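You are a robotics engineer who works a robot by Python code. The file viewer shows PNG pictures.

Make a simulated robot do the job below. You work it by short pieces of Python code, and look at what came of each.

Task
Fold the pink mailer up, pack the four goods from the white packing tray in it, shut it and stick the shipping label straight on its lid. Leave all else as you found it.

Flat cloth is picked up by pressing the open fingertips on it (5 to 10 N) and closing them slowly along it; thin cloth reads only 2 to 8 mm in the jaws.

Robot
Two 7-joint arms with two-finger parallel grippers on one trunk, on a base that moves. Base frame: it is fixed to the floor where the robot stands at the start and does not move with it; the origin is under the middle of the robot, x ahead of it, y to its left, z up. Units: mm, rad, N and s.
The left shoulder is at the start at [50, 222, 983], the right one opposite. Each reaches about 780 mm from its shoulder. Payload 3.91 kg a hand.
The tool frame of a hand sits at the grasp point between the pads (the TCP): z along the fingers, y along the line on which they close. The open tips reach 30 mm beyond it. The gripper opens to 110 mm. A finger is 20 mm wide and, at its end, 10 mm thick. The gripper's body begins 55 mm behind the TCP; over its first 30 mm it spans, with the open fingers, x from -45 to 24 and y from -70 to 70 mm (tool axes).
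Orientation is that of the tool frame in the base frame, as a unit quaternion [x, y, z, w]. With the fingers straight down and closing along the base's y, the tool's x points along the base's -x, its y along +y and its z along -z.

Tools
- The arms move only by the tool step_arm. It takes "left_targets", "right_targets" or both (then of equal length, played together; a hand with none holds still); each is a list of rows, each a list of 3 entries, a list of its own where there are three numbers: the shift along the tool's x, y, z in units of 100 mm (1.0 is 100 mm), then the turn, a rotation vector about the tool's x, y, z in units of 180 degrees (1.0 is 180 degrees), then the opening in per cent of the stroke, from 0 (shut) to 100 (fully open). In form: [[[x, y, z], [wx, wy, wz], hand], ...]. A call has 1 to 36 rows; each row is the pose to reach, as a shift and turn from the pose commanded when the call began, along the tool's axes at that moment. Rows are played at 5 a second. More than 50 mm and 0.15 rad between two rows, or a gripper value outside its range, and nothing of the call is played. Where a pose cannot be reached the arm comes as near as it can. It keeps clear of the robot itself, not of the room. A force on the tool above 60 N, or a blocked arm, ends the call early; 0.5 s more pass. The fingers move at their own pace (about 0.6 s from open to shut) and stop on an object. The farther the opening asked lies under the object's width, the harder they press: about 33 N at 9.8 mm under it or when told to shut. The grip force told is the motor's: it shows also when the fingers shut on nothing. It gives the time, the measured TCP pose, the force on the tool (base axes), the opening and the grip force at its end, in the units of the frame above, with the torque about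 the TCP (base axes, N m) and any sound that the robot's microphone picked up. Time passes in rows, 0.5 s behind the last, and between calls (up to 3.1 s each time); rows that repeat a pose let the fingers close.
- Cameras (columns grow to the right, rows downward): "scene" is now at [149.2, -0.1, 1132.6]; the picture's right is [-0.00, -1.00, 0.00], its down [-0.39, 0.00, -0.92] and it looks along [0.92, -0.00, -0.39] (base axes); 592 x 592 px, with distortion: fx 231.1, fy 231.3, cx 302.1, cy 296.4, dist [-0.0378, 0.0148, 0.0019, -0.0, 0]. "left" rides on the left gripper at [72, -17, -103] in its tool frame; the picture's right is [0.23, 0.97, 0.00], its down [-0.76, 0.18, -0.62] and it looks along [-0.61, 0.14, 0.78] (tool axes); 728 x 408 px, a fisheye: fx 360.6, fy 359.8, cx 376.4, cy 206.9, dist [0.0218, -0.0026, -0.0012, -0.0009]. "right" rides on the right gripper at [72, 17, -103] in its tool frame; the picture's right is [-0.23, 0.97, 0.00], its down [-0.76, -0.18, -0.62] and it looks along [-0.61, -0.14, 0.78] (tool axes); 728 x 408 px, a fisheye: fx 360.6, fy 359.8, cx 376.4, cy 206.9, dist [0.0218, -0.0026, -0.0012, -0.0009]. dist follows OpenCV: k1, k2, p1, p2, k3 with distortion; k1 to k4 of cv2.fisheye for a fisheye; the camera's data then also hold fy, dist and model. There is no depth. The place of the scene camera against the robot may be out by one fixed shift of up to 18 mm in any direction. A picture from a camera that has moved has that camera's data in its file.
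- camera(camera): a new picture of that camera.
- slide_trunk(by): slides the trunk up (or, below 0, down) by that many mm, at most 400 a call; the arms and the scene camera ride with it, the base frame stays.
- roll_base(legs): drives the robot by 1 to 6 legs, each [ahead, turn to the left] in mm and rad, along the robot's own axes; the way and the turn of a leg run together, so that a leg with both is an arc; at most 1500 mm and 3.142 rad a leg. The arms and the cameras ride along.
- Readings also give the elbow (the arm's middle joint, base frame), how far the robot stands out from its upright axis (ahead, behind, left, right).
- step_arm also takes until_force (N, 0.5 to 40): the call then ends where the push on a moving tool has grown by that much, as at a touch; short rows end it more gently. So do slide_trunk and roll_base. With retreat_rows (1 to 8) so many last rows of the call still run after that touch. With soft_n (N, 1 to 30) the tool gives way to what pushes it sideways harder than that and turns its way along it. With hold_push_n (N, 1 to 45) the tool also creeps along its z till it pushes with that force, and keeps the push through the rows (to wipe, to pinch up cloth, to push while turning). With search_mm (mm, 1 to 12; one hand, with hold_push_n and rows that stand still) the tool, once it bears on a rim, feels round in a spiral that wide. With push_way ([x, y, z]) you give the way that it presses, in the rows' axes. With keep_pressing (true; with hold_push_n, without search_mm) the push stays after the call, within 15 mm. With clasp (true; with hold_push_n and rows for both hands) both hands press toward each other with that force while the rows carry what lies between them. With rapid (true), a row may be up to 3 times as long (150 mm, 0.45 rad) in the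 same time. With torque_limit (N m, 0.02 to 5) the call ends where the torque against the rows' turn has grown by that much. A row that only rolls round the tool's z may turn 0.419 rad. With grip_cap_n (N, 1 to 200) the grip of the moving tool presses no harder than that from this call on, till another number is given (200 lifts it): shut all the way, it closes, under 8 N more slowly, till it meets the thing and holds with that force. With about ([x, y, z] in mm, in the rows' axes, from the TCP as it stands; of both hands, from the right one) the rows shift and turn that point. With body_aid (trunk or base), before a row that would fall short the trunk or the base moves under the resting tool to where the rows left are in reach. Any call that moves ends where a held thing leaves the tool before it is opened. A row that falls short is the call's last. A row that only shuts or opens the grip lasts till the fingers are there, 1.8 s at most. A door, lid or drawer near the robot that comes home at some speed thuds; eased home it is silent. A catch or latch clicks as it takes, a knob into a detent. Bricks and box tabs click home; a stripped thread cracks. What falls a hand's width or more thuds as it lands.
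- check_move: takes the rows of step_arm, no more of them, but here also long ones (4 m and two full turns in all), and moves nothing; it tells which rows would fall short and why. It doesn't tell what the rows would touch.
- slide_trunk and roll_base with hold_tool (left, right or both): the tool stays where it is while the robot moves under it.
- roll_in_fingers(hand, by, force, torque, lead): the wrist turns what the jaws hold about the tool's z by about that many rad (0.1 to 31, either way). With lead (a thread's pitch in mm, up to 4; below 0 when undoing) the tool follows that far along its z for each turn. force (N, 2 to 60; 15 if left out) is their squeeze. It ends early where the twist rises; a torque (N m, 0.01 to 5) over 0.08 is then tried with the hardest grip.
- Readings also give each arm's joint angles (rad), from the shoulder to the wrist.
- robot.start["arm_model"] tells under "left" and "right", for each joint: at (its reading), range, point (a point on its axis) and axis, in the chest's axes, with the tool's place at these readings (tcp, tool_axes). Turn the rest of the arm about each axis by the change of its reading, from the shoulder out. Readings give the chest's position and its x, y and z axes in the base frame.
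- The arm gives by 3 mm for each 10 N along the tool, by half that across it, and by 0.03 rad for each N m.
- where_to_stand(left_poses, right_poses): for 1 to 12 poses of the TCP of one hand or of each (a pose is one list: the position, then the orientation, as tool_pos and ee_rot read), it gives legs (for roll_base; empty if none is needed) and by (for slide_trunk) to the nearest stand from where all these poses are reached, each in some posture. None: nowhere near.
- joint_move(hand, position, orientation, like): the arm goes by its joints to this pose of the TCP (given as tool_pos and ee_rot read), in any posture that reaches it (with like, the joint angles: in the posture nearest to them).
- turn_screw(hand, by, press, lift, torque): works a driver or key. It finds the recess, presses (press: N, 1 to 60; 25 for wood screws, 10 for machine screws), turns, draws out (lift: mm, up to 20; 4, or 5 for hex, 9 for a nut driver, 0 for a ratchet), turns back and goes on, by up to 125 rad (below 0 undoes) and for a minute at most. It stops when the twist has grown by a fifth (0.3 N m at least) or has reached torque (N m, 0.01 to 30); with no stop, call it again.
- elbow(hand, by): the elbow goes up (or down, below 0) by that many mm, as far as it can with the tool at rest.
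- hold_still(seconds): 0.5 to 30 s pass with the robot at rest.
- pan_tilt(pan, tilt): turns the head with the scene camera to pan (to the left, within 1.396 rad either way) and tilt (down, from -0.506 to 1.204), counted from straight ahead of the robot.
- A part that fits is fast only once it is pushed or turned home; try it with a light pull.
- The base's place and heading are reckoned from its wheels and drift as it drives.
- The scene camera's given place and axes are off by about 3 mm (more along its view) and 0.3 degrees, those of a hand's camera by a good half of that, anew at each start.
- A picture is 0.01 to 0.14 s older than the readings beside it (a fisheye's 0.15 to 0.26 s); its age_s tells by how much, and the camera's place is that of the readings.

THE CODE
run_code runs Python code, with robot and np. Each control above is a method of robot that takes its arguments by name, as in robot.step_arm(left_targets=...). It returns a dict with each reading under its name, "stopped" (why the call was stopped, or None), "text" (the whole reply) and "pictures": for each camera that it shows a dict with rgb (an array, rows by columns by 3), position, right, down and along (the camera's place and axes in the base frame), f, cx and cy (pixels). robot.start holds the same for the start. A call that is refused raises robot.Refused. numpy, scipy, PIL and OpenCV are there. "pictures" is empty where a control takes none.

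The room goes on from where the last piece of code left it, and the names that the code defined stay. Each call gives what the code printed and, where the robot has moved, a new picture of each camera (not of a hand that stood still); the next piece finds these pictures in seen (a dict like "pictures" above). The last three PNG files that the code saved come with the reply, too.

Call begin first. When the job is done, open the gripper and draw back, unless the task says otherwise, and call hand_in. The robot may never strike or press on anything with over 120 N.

Request:
begin()

```text
The code runs in /workdir/runs/start0.
time_s: 0.0
left_tool_pos: [327.0, 99.5, 1112.2]
left_ee_rot: [0.0, 1.0, 0.0, -0.001]
left_contact_force: [0.7, 0.0, -0.6]
left_wrist_torque: [0.0, 0.0, 0.0]
left_grip_width: 110.0
left_gripper_force: 0.0
left_joint angles: [2.3, 0.483, -1.396, 1.585, 2.29, -2.011, 1.33]
left_elbow: [250.1, 340.9, 1167.7]
right_tool_pos: [309.4, -144.3, 1166.3]
right_ee_rot: [0.001, 1.0, 0.0, 0.0]
right_contact_force: [-0.5, -0.9, 0.2]
right_wrist_torque: [0.03, -0.02, 0.02]
right_grip_width: 110.1
right_gripper_force: 0.1
right_joint angles: [2.69, 0.536, -1.801, 1.466, -0.627, 2.011, -2.103]
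right_elbow: [170.9, -355.5, 1220.1]
trunk travel left (down, up): [-225.0, 257.0]
robot x, y, heading: [1.3, -1.5, -0.001]
stands out: [372.0, 293.0, 408.0, 426.0]
chest position: [0.3, -0.1, 984.1]
chest axes: [[1.0, 0.0, 0.0], [0.0, 1.0, 0.0], [0.0, 0.0, 1.0]]
head pan, tilt: [0.0, 0.398]
at 0 s; pictures: scene, right, left
```

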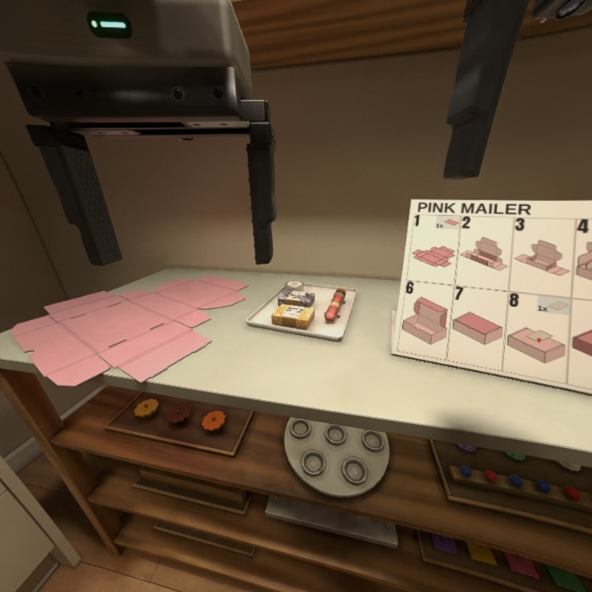

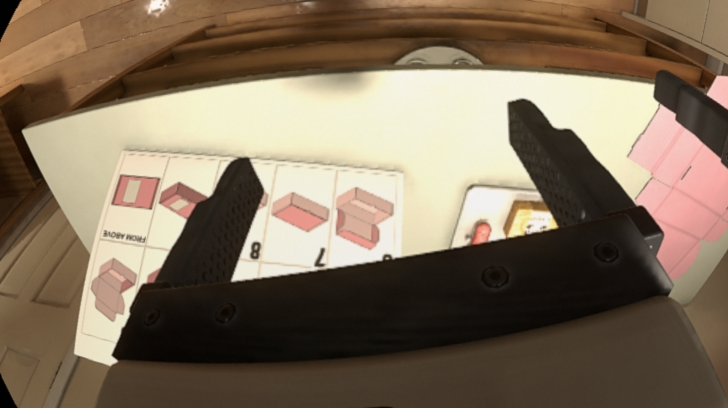

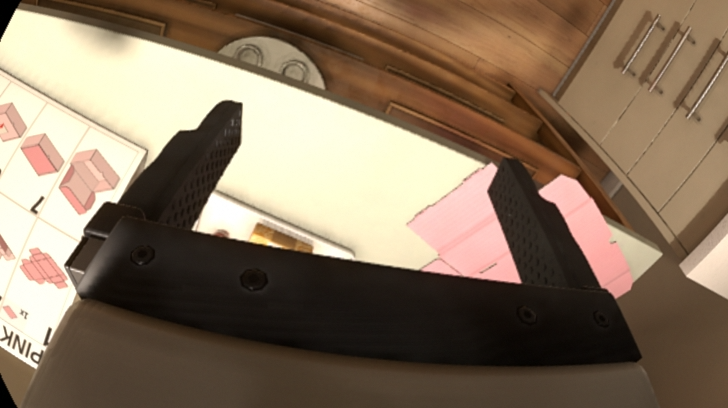

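```python
import json
s=robot.start
for k,v in s.items():
    if k=='pictures':
        for c,p in v.items():
            print(c,{kk:(vv if kk!='rgb' else vv.shape) for kk,vv in p.items()})
    else: print(k,v)
print([m for m in dir(robot) if not m.startswith('_')])
```

```text
stopped None
text time_s: 0.0
left_tool_pos: [327.0, 99.5, 1112.2]
left_ee_rot: [0.0, 1.0, 0.0, -0.001]
left_contact_force: [0.7, 0.0, -0.6]
left_wrist_torque: [0.0, 0.0, 0.0]
left_grip_width: 110.0
left_gripper_force: 0.0
left_joint angles: [2.3, 0.483, -1.396, 1.585, 2.29, -2.011, 1.33]
left_elbow: [250.1, 340.9, 1167.7]
right_tool_pos: [309.4, -144.3, 1166.3]
right_ee_rot: [0.001, 1.0, 0.0, 0.0]
right_contact_force: [-0.5, -0.9, 0.2]
right_wrist_torque: [0.03, -0.02, 0.02]
right_grip_width: 110.1
right_gripper_force: 0.1
right_joint angles: [2.69, 0.536, -1.801, 1.466, -0.627, 2.011, -2.103]
right_elbow: [170.9, -355.5, 1220.1]
trunk travel left (down, up): [-225.0, 257.0]
robot x, y, heading: [1.3, -1.5, -0.001]
stands out: [372.0, 293.0, 408.0, 426.0]
chest position: [0.3, -0.1, 984.1]
chest axes: [[1.0, 0.0, 0.0], [0.0, 1.0, 0.0], [0.0, 0.0, 1.0]]
head pan, tilt: [0.0, 0.398]
time_s 0.0
left_tool_pos [327.0, 99.5, 1112.2]
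left_ee_rot [0.0, 1.0, 0.0, -0.001]
left_contact_force [0.7, 0.0, -0.6]
left_wrist_torque [0.0, 0.0, 0.0]
left_grip_width 110.0
left_gripper_force 0.0
left_joint angles [2.3, 0.483, -1.396, 1.585, 2.29, -2.011, 1.33]
left_elbow [250.1, 340.9, 1167.7]
right_tool_pos [309.4, -144.3, 1166.3]
right_ee_rot [0.001, 1.0, 0.0, 0.0]
right_contact_force [-0.5, -0.9, 0.2]
right_wrist_torque [0.03, -0.02, 0.02]
right_grip_width 110.1
right_gripper_force 0.1
right_joint angles [2.69, 0.536, -1.801, 1.466, -0.627, 2.011, -2.103]
right_elbow [170.9, -355.5, 1220.1]
trunk travel left (down, up) [-225.0, 257.0]
robot x, y, heading [1.3, -1.5, -0.001]
stands out [372.0, 293.0, 408.0, 426.0]
chest position [0.3, -0.1, 984.1]
chest axes [[1.0, 0.0, 0.0], [0.0, 1.0, 0.0], [0.0, 0.0, 1.0]]
head pan, tilt [0.0, 0.398]
scene {'position': array([ 1.4920e+02, -1.0000e-01,  1.1326e+03]), 'right': array([-3.e-04, -1.e+00,  0.e+00]), 'down': array([-3.883e-01,  1.000e-04, -9.215e-01]), 'along': array([ 9.215e-01, -2.000e-04, -3.883e-01]), 'f': 231.1, 'cx': 302.1, 'cy': 296.4, 'fy': 231.3, 'dist': array([-0.0378,  0.0148,  0.0019, -0.    ,  0.    ]), 'model': 'radial', 'age_s': 0.126, 'rgb': (592, 592, 3)}
right {'position': array([ 236.7, -126.8, 1270.1]), 'right': array([0.2275, 0.9738, 0.0011]), 'down': array([ 0.7624, -0.1789,  0.6219]), 'along': array([ 0.6058, -0.1408, -0.7831]), 'f': 360.6, 'cx': 376.4, 'cy': 206.9, 'fy': 359.8, 'dist': array([ 0.0218, -0.0026, -0.0012, -0.0009]), 'model': 'fisheye', 'age_s': 0.211, 'rgb': (408, 728, 3)}
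left {'position': array([ 253. ,   82.4, 1214.4]), 'right': array([-2.260e-01,  9.741e-01,  3.000e-04]), 'down': array([0.7614, 0.1766, 0.6237]), 'along': array([ 0.6076,  0.1411, -0.7817]), 'f': 360.6, 'cx': 376.4, 'cy': 206.9, 'fy': 359.8, 'dist': array([ 0.0218, -0.0026, -0.0012, -0.0009]), 'model': 'fisheye', 'age_s': 0.187, 'rgb': (408, 728, 3)}
arm_model {'left': {'at': [2.29947, 0.48311, -1.39679, 1.58528, 2.28952, -2.0101, 1.32924], 'range': [[-1.15192, 2.96706], [-0.40143, 2.56563], [-2.56563, 2.56563], [0.03491, 2.51327], [-2.86234, 2.86234], [-2.00713, 2.00713], [-3.00197, 3.00197]], 'point': [[50.0, 157.8, 0.0], [50.0, 222.2, 0.0], [109.0, 263.7, 52.6], [251.1, 343.1, 184.2], [284.4, 271.1, 235.3], [326.8, 99.0, 318.6], [326.8, 99.0, 263.6]], 'axis': [[0.0, -1.0, 0.0], [-0.6659, 0.0, 0.746], [-0.6606, -0.4646, -0.5897], [0.7159, -0.1533, -0.6812], [-0.2166, 0.8788, -0.4253], [-0.971, -0.2393, 0.0], [0.0, 0.0, 1.0]], 'slides': [False, False, False, False, False, False, False], 'tcp': [326.8, 99.0, 128.6], 'tool_axes': [[-1.0, -0.0001, 0.0], [-0.0001, 1.0, 0.0], [0.0, 0.0, -1.0]]}, 'right': {'at': [2.6892, 0.53547, -1.80118, 1.46677, -0.62588, 2.00992, -2.10295], 'range': [[-1.15192, 2.96706], [-0.40143, 2.56563], [-2.56563, 2.56563], [0.03491, 2.51327], [-2.86234, 2.86234], [-2.00713, 2.00713], [-3.00197, 3.00197]], 'point': [[50.0, -157.8, 0.0], [50.0, -222.2, 0.0], [83.6, -267.8, 69.1], [170.3, -357.4, 237.1], [219.3, -297.4, 291.0], [309.2, -144.7, 374.3], [309.2, -144.6, 319.3]], 'axis': [[0.0, -1.0, 0.0], [0.8994, 0.0, -0.4371], [0.3759, -0.5103, 0.7735], [-0.8247, 0.1963, 0.5304], [0.4592, 0.7798, 0.4255], [-0.8617, 0.5074, 0.0002], [0.0, 0.0004, -1.0]], 'slides': [False, False, False, False, False, False, False], 'tcp': [309.2, -144.6, 184.3], 'tool_axes':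 [[-1.0, -0.0001, 0.0], [-0.0001, 1.0, 0.0004], [0.0, 0.0004, -1.0]]}}
['Refused', 'start']
at 0 s; pictures: none, as the robot has not moved
```

```python
import cv2, time
from PIL import Image
from scipy.spatial.transform import Rotation as Rot
np.set_printoptions(precision=3,suppress=True,linewidth=160)
def save(name,rgb,scale=1,crop=None):
    a=np.asarray(rgb)
    if crop is not None:
        x0,y0,x1,y1=crop; a=a[y0:y1,x0:x1]
    if scale!=1: a=cv2.resize(a,None,fx=scale,fy=scale,interpolation=cv2.INTER_CUBIC)
    Image.fromarray(a).save(name)
def ray(p,u,v):
    K=np.array([[p['f'],0,p['cx']],[0,p.get('fy',p['f']),p['cy']],[0,0,1.]])
    pt=np.array([[[u,v]]],float)
    if p['model']=='fisheye': 
        x=(u-p['cx'])/p['f']; y=(v-p['cy'])/p['fy']; td=np.hypot(x,y); t=td; k=p['dist']
        for i in range(20):
            t=t-(t*(1+k[0]*t**2+k[1]*t**4+k[2]*t**6+k[3]*t**8)-td)/(1+3*k[0]*t**2+5*k[1]*t**4+7*k[2]*t**6+9*k[3]*t**8)
        s=np.sin(t)/max(td,1e-9); c=np.array([x*s,y*s,np.cos(t)])
    else:
        n=cv2.undistortPointsIter(pt,K,np.array(p['dist']),None,None,(3,50,1e-9))[0,0]; c=np.array([n[0],n[1],1.])
    d=c[0]*np.array(p['right'])+c[1]*np.array(p['down'])+c[2]*np.array(p['along'])
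    return np.array(p['position'],float),d/np.linalg.norm(d)
def onz(p,u,v,z):
    o,d=ray(p,u,v); return o+d*(z-o[2])/d[2]
def proj(p,P):
    P=np.atleast_2d(np.array(P,float))-np.array(p['position'])
    c=np.stack([P@np.array(p['right']),P@np.array(p['down']),P@np.array(p['along'])],1)
    k=p['dist']
    if p['model']=='fisheye':
        r=np.hypot(c[:,0],c[:,1]); t=np.arctan2(r,c[:,2]); td=t*(1+k[0]*t**2+k[1]*t**4+k[2]*t**6+k[3]*t**8)
        s=td/np.maximum(r,1e-9); x=c[:,0]*s; y=c[:,1]*s
    else:
        zz=np.maximum(c[:,2],1e-3)
        a=c[:,0]/zz; b=c[:,1]/zz; r2=a*a+b*b; rad=1+k[0]*r2+k[1]*r2**2+k[4]*r2**3
        x=a*rad+2*k[2]*a*b+k[3]*(r2+2*a*a); y=b*rad+k[2]*(r2+2*b*b)+2*k[3]*a*b
    return np.stack([p['f']*x+p['cx'],p['fy']*y+p['cy']],1)
def tri(obs):
    A=np.zeros((3,3));b=np.zeros(3)
    for p,u,v in obs:
        o,d=ray(p,u,v); M=np.eye(3)-np.outer(d,d); A+=M;b+=M@o
    X=np.linalg.solve(A,b)
    return X,[float(np.linalg.norm(proj(p,X)[0]-[u,v]).round(1)) for p,u,v in obs]
S0=robot.start['pictures']
r=robot.pan_tilt(pan=-0.65,tilt=0.35)
print(r['text'])
p=robot.camera(camera='scene'); print(p.keys())
S1=p['pictures']['scene']
save('a.png',S1['rgb'],2)
```

```text
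time_s: 1.4
left_tool_pos: [327.0, 99.5, 1112.2]
left_ee_rot: [0.0, 1.0, 0.0, -0.001]
left_contact_force: [1.0, 0.6, 0.4]
left_wrist_torque: [-0.02, -0.02, 0.0]
left_grip_width: 110.0
left_gripper_force: 0.1
left_joint angles: [2.3, 0.483, -1.396, 1.585, 2.29, -2.011, 1.33]
left_elbow: [250.1, 340.9, 1167.7]
right_tool_pos: [309.4, -144.3, 1166.3]
right_ee_rot: [0.001, 1.0, 0.0, 0.0]
right_contact_force: [0.7, 0.7, -0.9]
right_wrist_torque: [-0.03, 0.0, 0.04]
right_grip_width: 110.1
right_gripper_force: 0.1
right_joint angles: [2.69, 0.536, -1.801, 1.466, -0.627, 2.011, -2.103]
right_elbow: [170.9, -355.5, 1220.1]
trunk travel left (down, up): [-225.0, 257.0]
robot x, y, heading: [1.3, -1.5, -0.001]
stands out: [372.0, 293.0, 408.0, 426.0]
chest position: [0.3, -0.1, 984.1]
chest axes: [[1.0, 0.0, 0.0], [0.0, 1.0, 0.0], [0.0, 0.0, 1.0]]
head pan, tilt: [-0.648, 0.351]
dict_keys(['stopped', 'text', 'taken', 'pictures'])
at 1 s; pictures: scene, a.png
```

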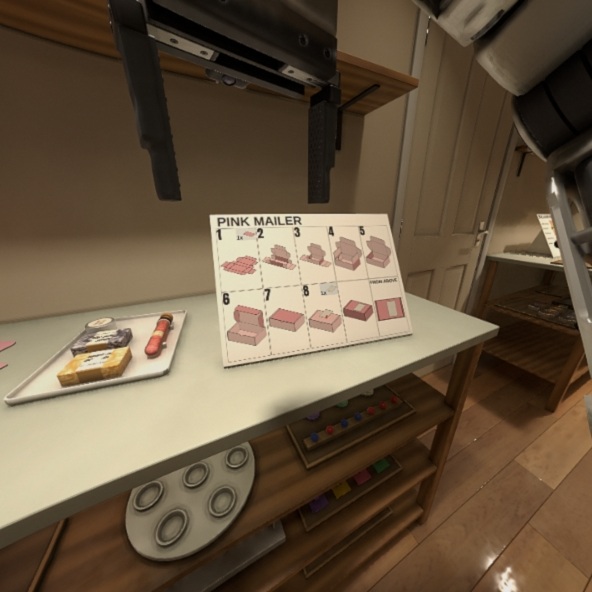

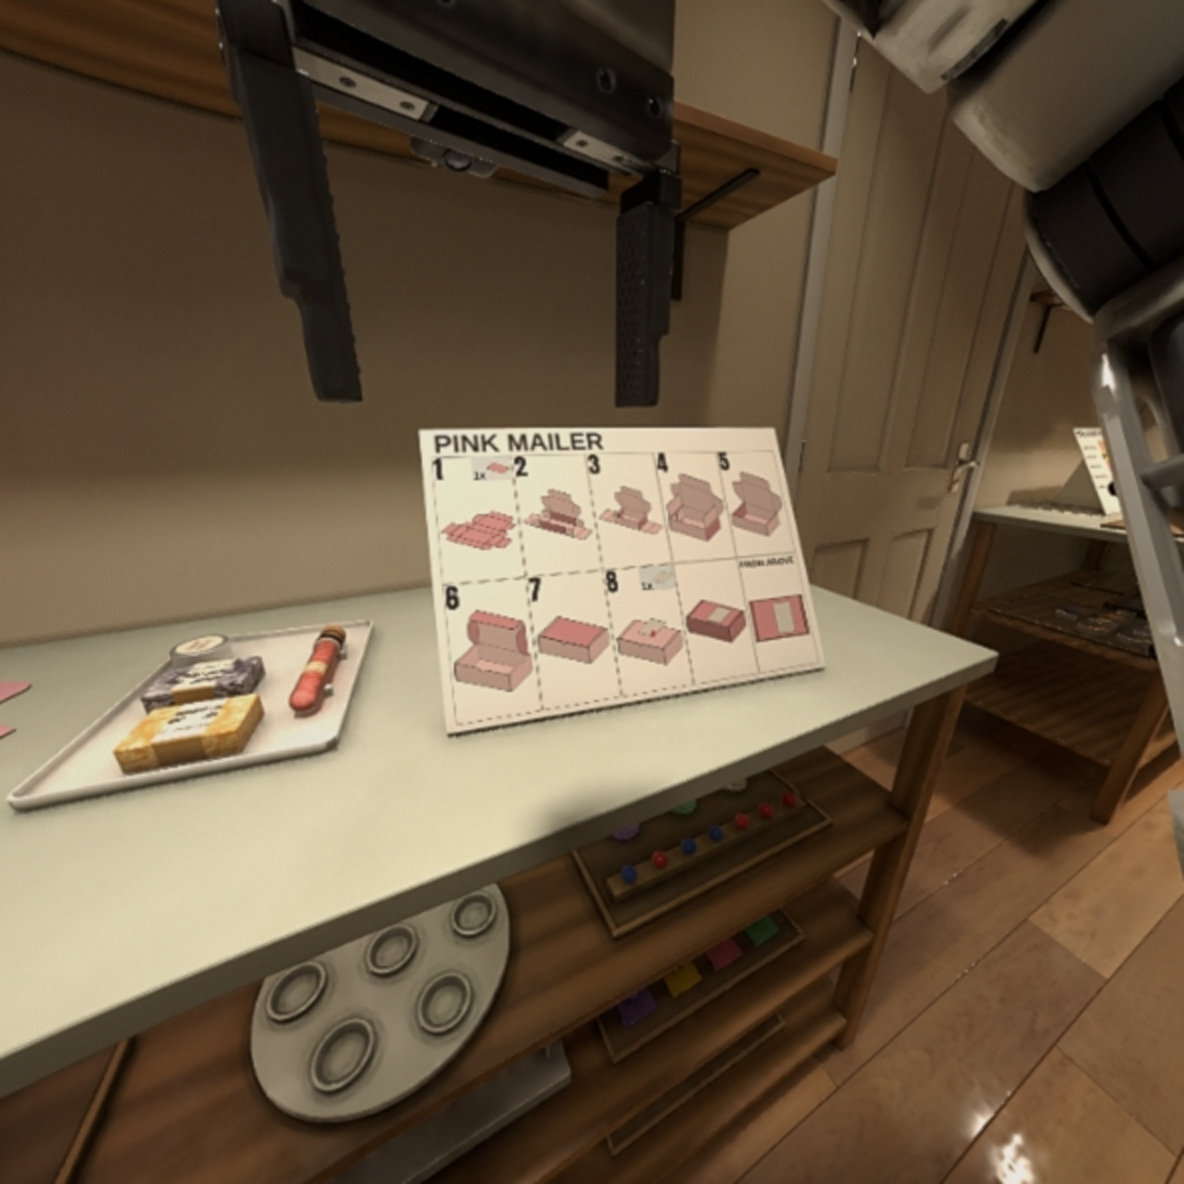

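```python
robot.pan_tilt(pan=-1.39,tilt=0.35)
S2=robot.camera(camera='scene')['pictures']['scene']; save('a.png',S2['rgb'],2)
robot.pan_tilt(pan=1.39,tilt=0.45)
S3=robot.camera(camera='scene')['pictures']['scene']; save('b.png',S3['rgb'],2)
robot.pan_tilt(pan=0.7,tilt=0.55)
S4=robot.camera(camera='scene')['pictures']['scene']; save('c.png',S4['rgb'],2)
```

```text
at 7 s; pictures: scene, a.png, b.png, c.png
```

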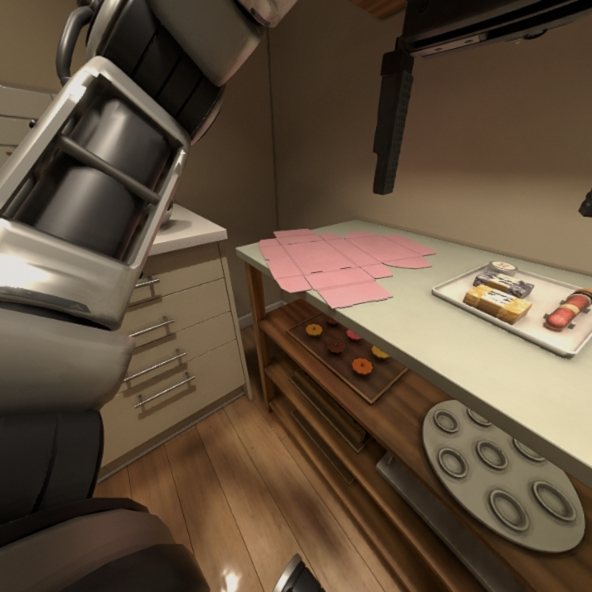

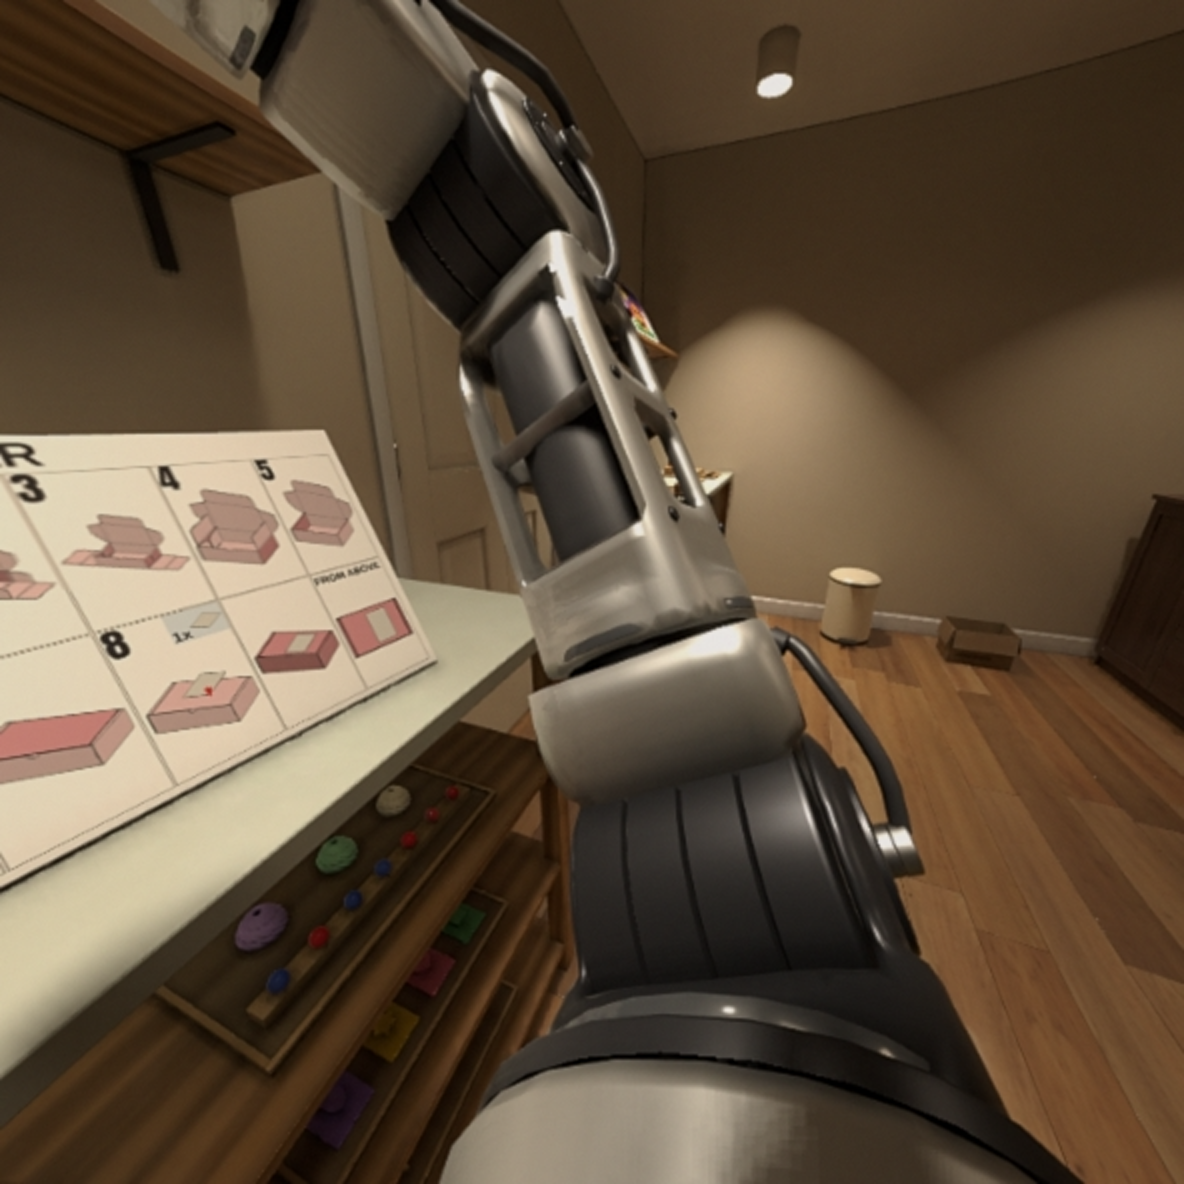

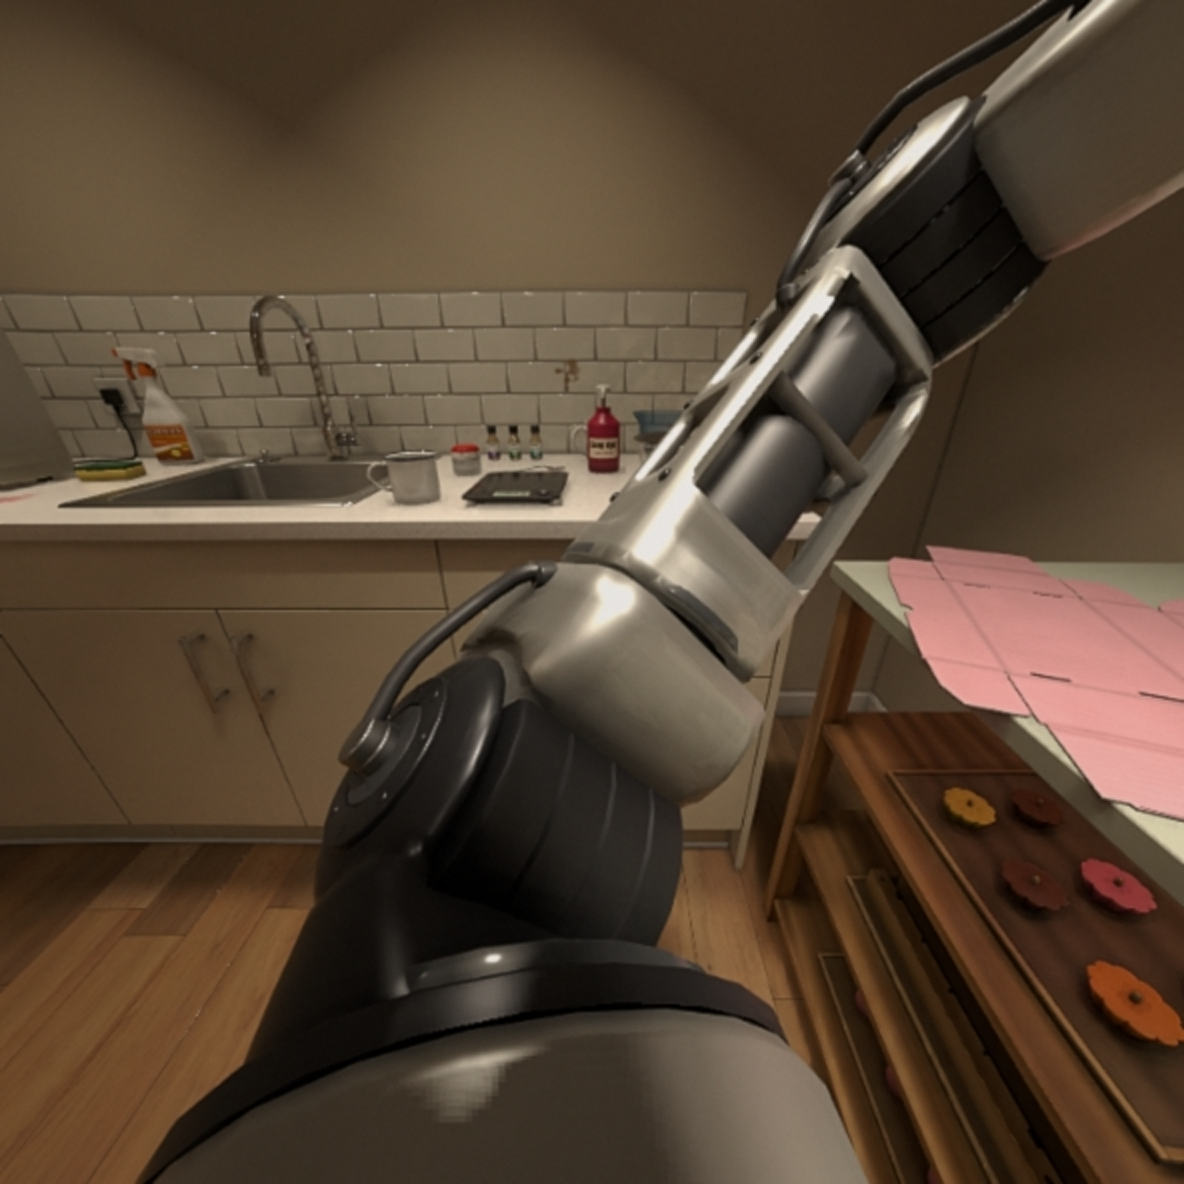

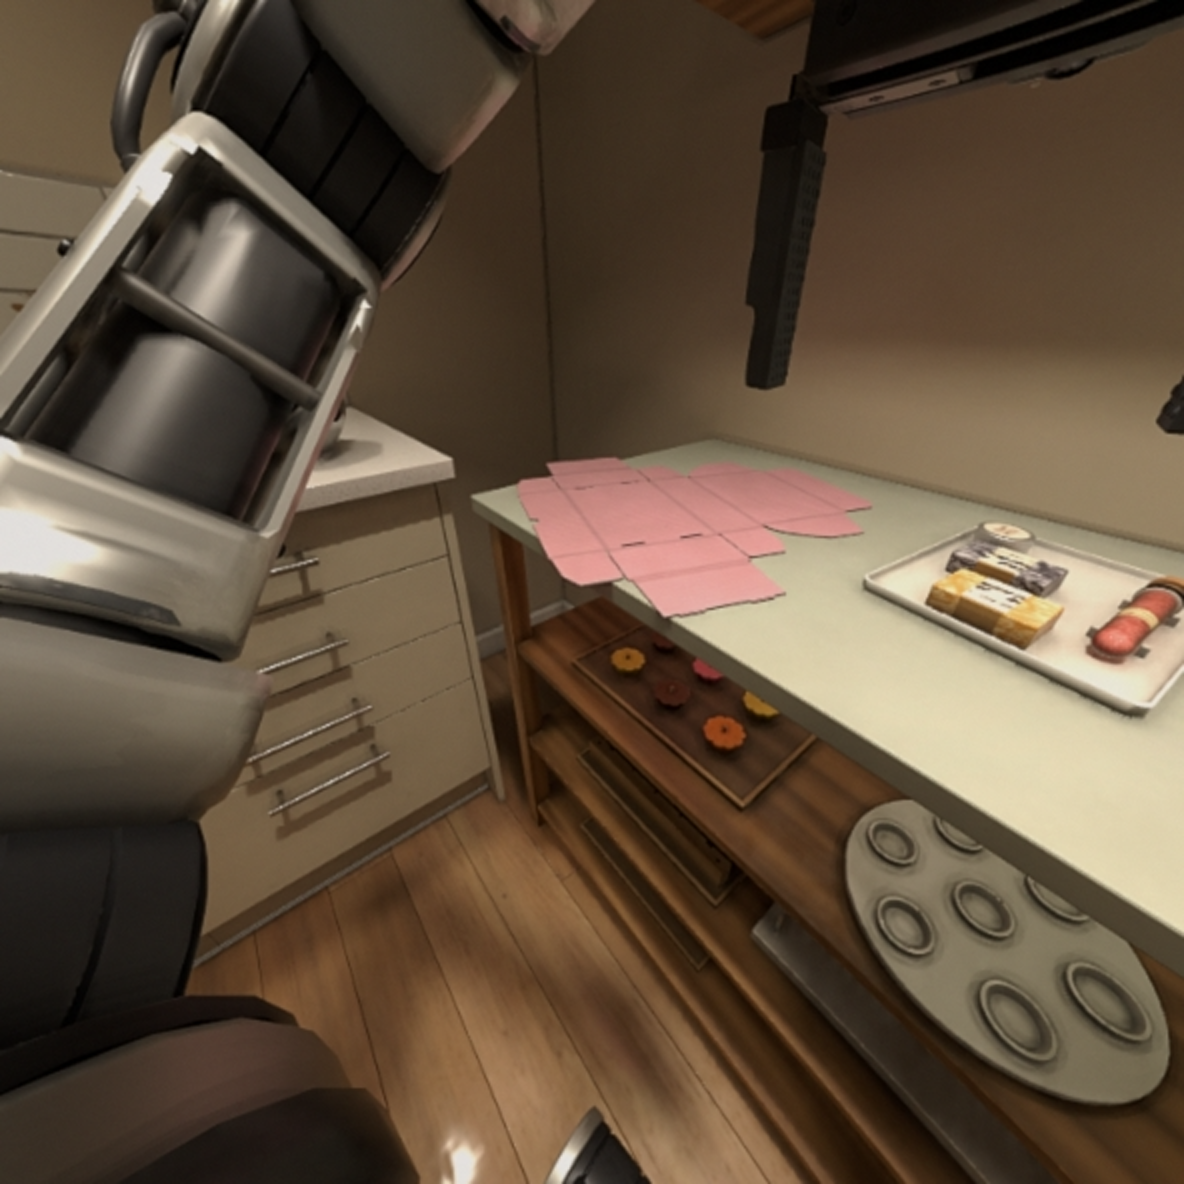

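```python
print(tri([(S0['scene'],211,341),(S0['left'],407,224),(S0['right'],628,156),(S4,392,297)]))
print(tri([(S0['scene'],391,354),(S0['left'],146,150),(S0['right'],403,171),(S1,224,367)]))
print(tri([(S0['right'],122,151),(S1,412,334)]))
print(tri([(S0['right'],22,128),(S1,499,326)]))
print(tri([(S0['left'],662,252),(S4,236,248)]))
print(tri([(S0['scene'],411,199),(S1,209,214),(S0['left'],10,345)]))
save('a.png',S0['scene']['rgb'],2)
robot.pan_tilt(pan=0,tilt=-0.4)
S5=robot.camera(camera='scene')['pictures']['scene']; save('b.png',S5['rgb'],2)
```

```text
(array([534.058, 183.71 , 875.272]), [1.8, 2.7, 1.1, 0.7])
(array([ 493.394, -157.01 ,  873.258]), [2.8, 4.3, 4.9, 4.1])
(array([ 350.223, -541.705,  875.68 ]), [4.5, 3.4])
(array([ 236.005, -731.727,  883.048]), [3.9, 3.9])
(array([500.464, 647.885, 877.825]), [0.4, 0.3])
(array([ 536.511, -180.073, 1137.558]), [6.6, 3.3, 5.5])
at 9 s; pictures: scene, a.png, b.png
```

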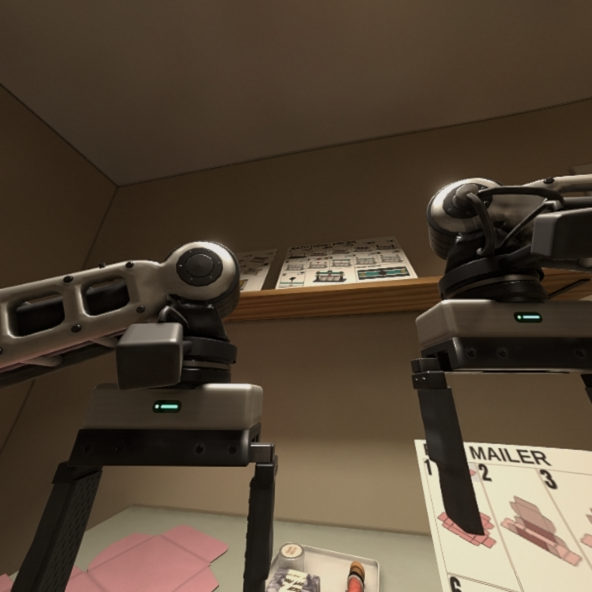

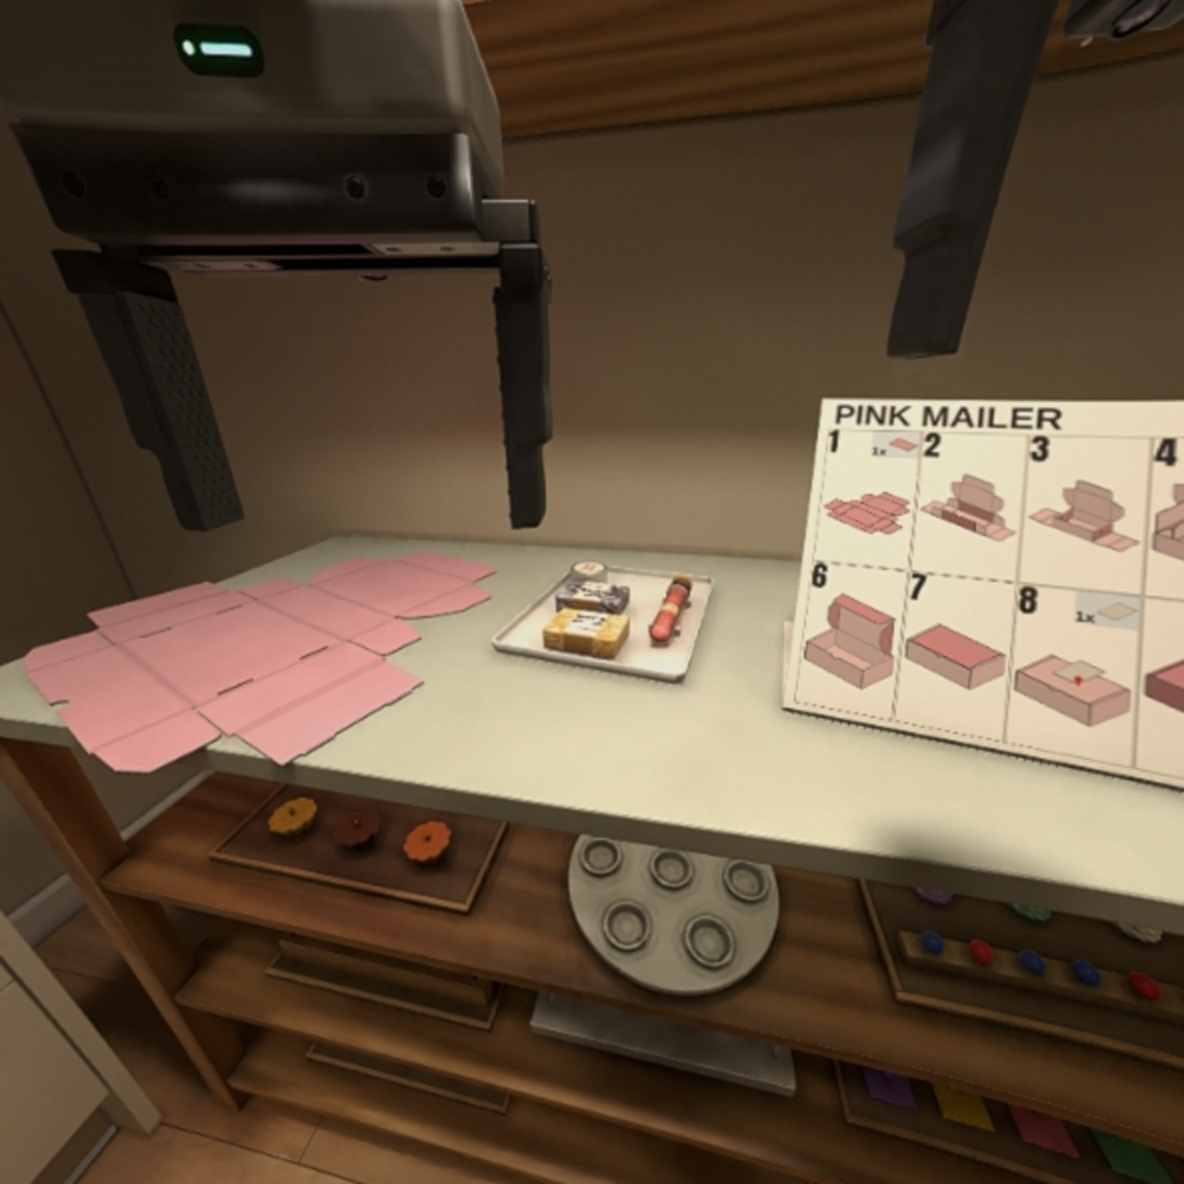

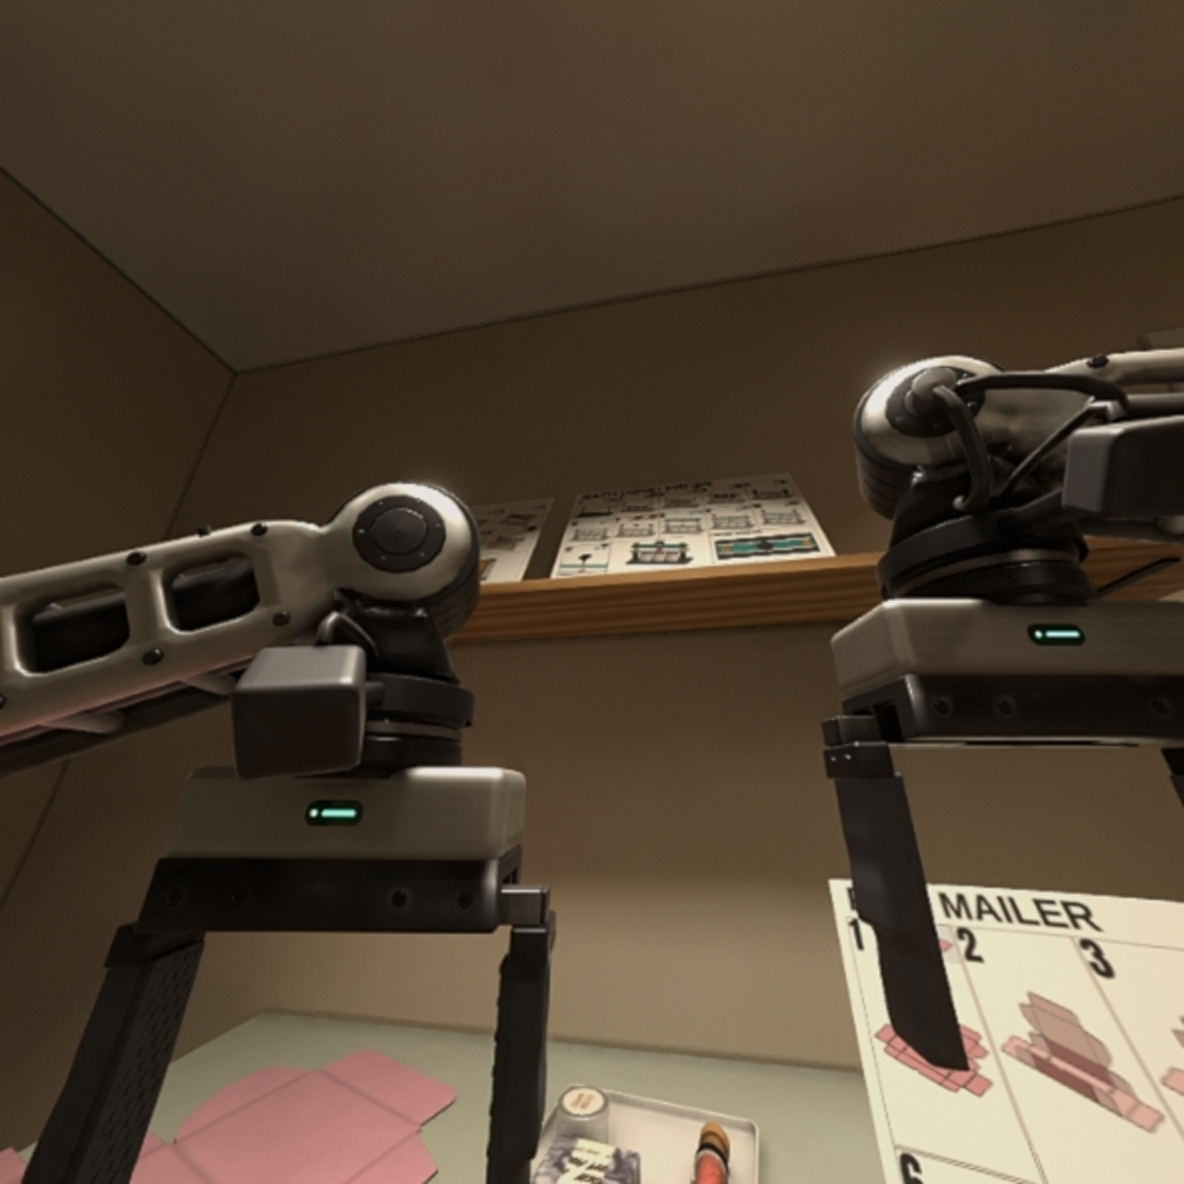

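```python
def ortho(p,z,xr,yr,res=1.0,grid=50,fr=None):
    # image: up=+x, left=+y ; fr=(origin,angle) optional frame
    xs=np.arange(xr[1],xr[0],-res); ys=np.arange(yr[1],yr[0],-res)
    X,Y=np.meshgrid(xs,ys,indexing='ij')
    P=np.stack([X.ravel(),Y.ravel(),np.full(X.size,z)],1)
    if fr is not None: P=fr(P)
    uv=proj(p,P).astype(np.float32).reshape(X.shape+(2,))
    im=cv2.remap(np.ascontiguousarray(p['rgb']),uv[...,0],uv[...,1],cv2.INTER_CUBIC)
    if grid:
        ov=im.copy()
        for x in np.arange(np.ceil(xr[0]/grid)*grid,xr[1],grid):
            r=int(round((xr[1]-x)/res)); cv2.line(ov,(0,r),(im.shape[1],r),(0,90,255),1); cv2.putText(im,str(int(x)),(2,r-2),0,0.4,(0,0,255),1); cv2.putText(ov,str(int(x)),(2,r-2),0,0.4,(0,0,255),1)
        for y in np.arange(np.ceil(yr[0]/grid)*grid,yr[1],grid):
            c=int(round((yr[1]-y)/res)); cv2.line(ov,(c,0),(c,im.shape[0]),(0,90,255),1); cv2.putText(im,str(int(y)),(c+2,12),0,0.4,(0,0,255),1); cv2.putText(ov,str(int(y)),(c+2,12),0,0.4,(0,0,255),1)
        im=cv2.addWeighted(im,0.7,ov,0.3,0)
    return im
r=robot.slide_trunk(by=200); print(r['text'])
robot.pan_tilt(pan=0.3,tilt=0.75)
S6=robot.camera(camera='scene')['pictures']['scene']; save('a.png',S6['rgb'],2)
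save('b.png',ortho(S6,875,(200,1100),(-400,800),1,100))
robot.pan_tilt(pan=-0.6,tilt=0.6)
S7=robot.camera(camera='scene')['pictures']['scene']; save('c.png',S7['rgb'],2)
```

```text
time_s: 11.9
left_tool_pos: [326.4, 99.0, 1310.2]
left_ee_rot: [0.0, 1.0, 0.0, -0.001]
left_contact_force: [-0.2, -0.6, 0.1]
left_wrist_torque: [-0.03, -0.01, 0.01]
left_grip_width: 110.0
left_gripper_force: 0.0
left_joint angles: [2.297, 0.483, -1.395, 1.585, 2.288, -2.012, 1.33]
left_elbow: [251.7, 342.4, 1364.9]
right_tool_pos: [309.0, -144.0, 1366.4]
right_ee_rot: [0.001, 1.0, 0.0, 0.0]
right_contact_force: [0.8, -0.5, 0.6]
right_wrist_torque: [0.01, -0.01, 0.04]
right_grip_width: 110.1
right_gripper_force: 0.1
right_joint angles: [2.688, 0.536, -1.799, 1.466, -0.627, 2.011, -2.101]
right_elbow: [170.1, -357.3, 1418.0]
trunk travel left (down, up): [-425.0, 57.0]
robot x, y, heading: [1.3, -1.5, -0.001]
stands out: [372.0, 293.0, 408.0, 426.0]
chest position: [1.0, 1.0, 1181.5]
chest axes: [[1.0, 0.0, 0.0], [0.0, 1.0, 0.0], [0.0, 0.0, 1.0]]
head pan, tilt: [-0.002, -0.4]
at 15 s; pictures: scene, right, left, a.png, b.png, c.png
```

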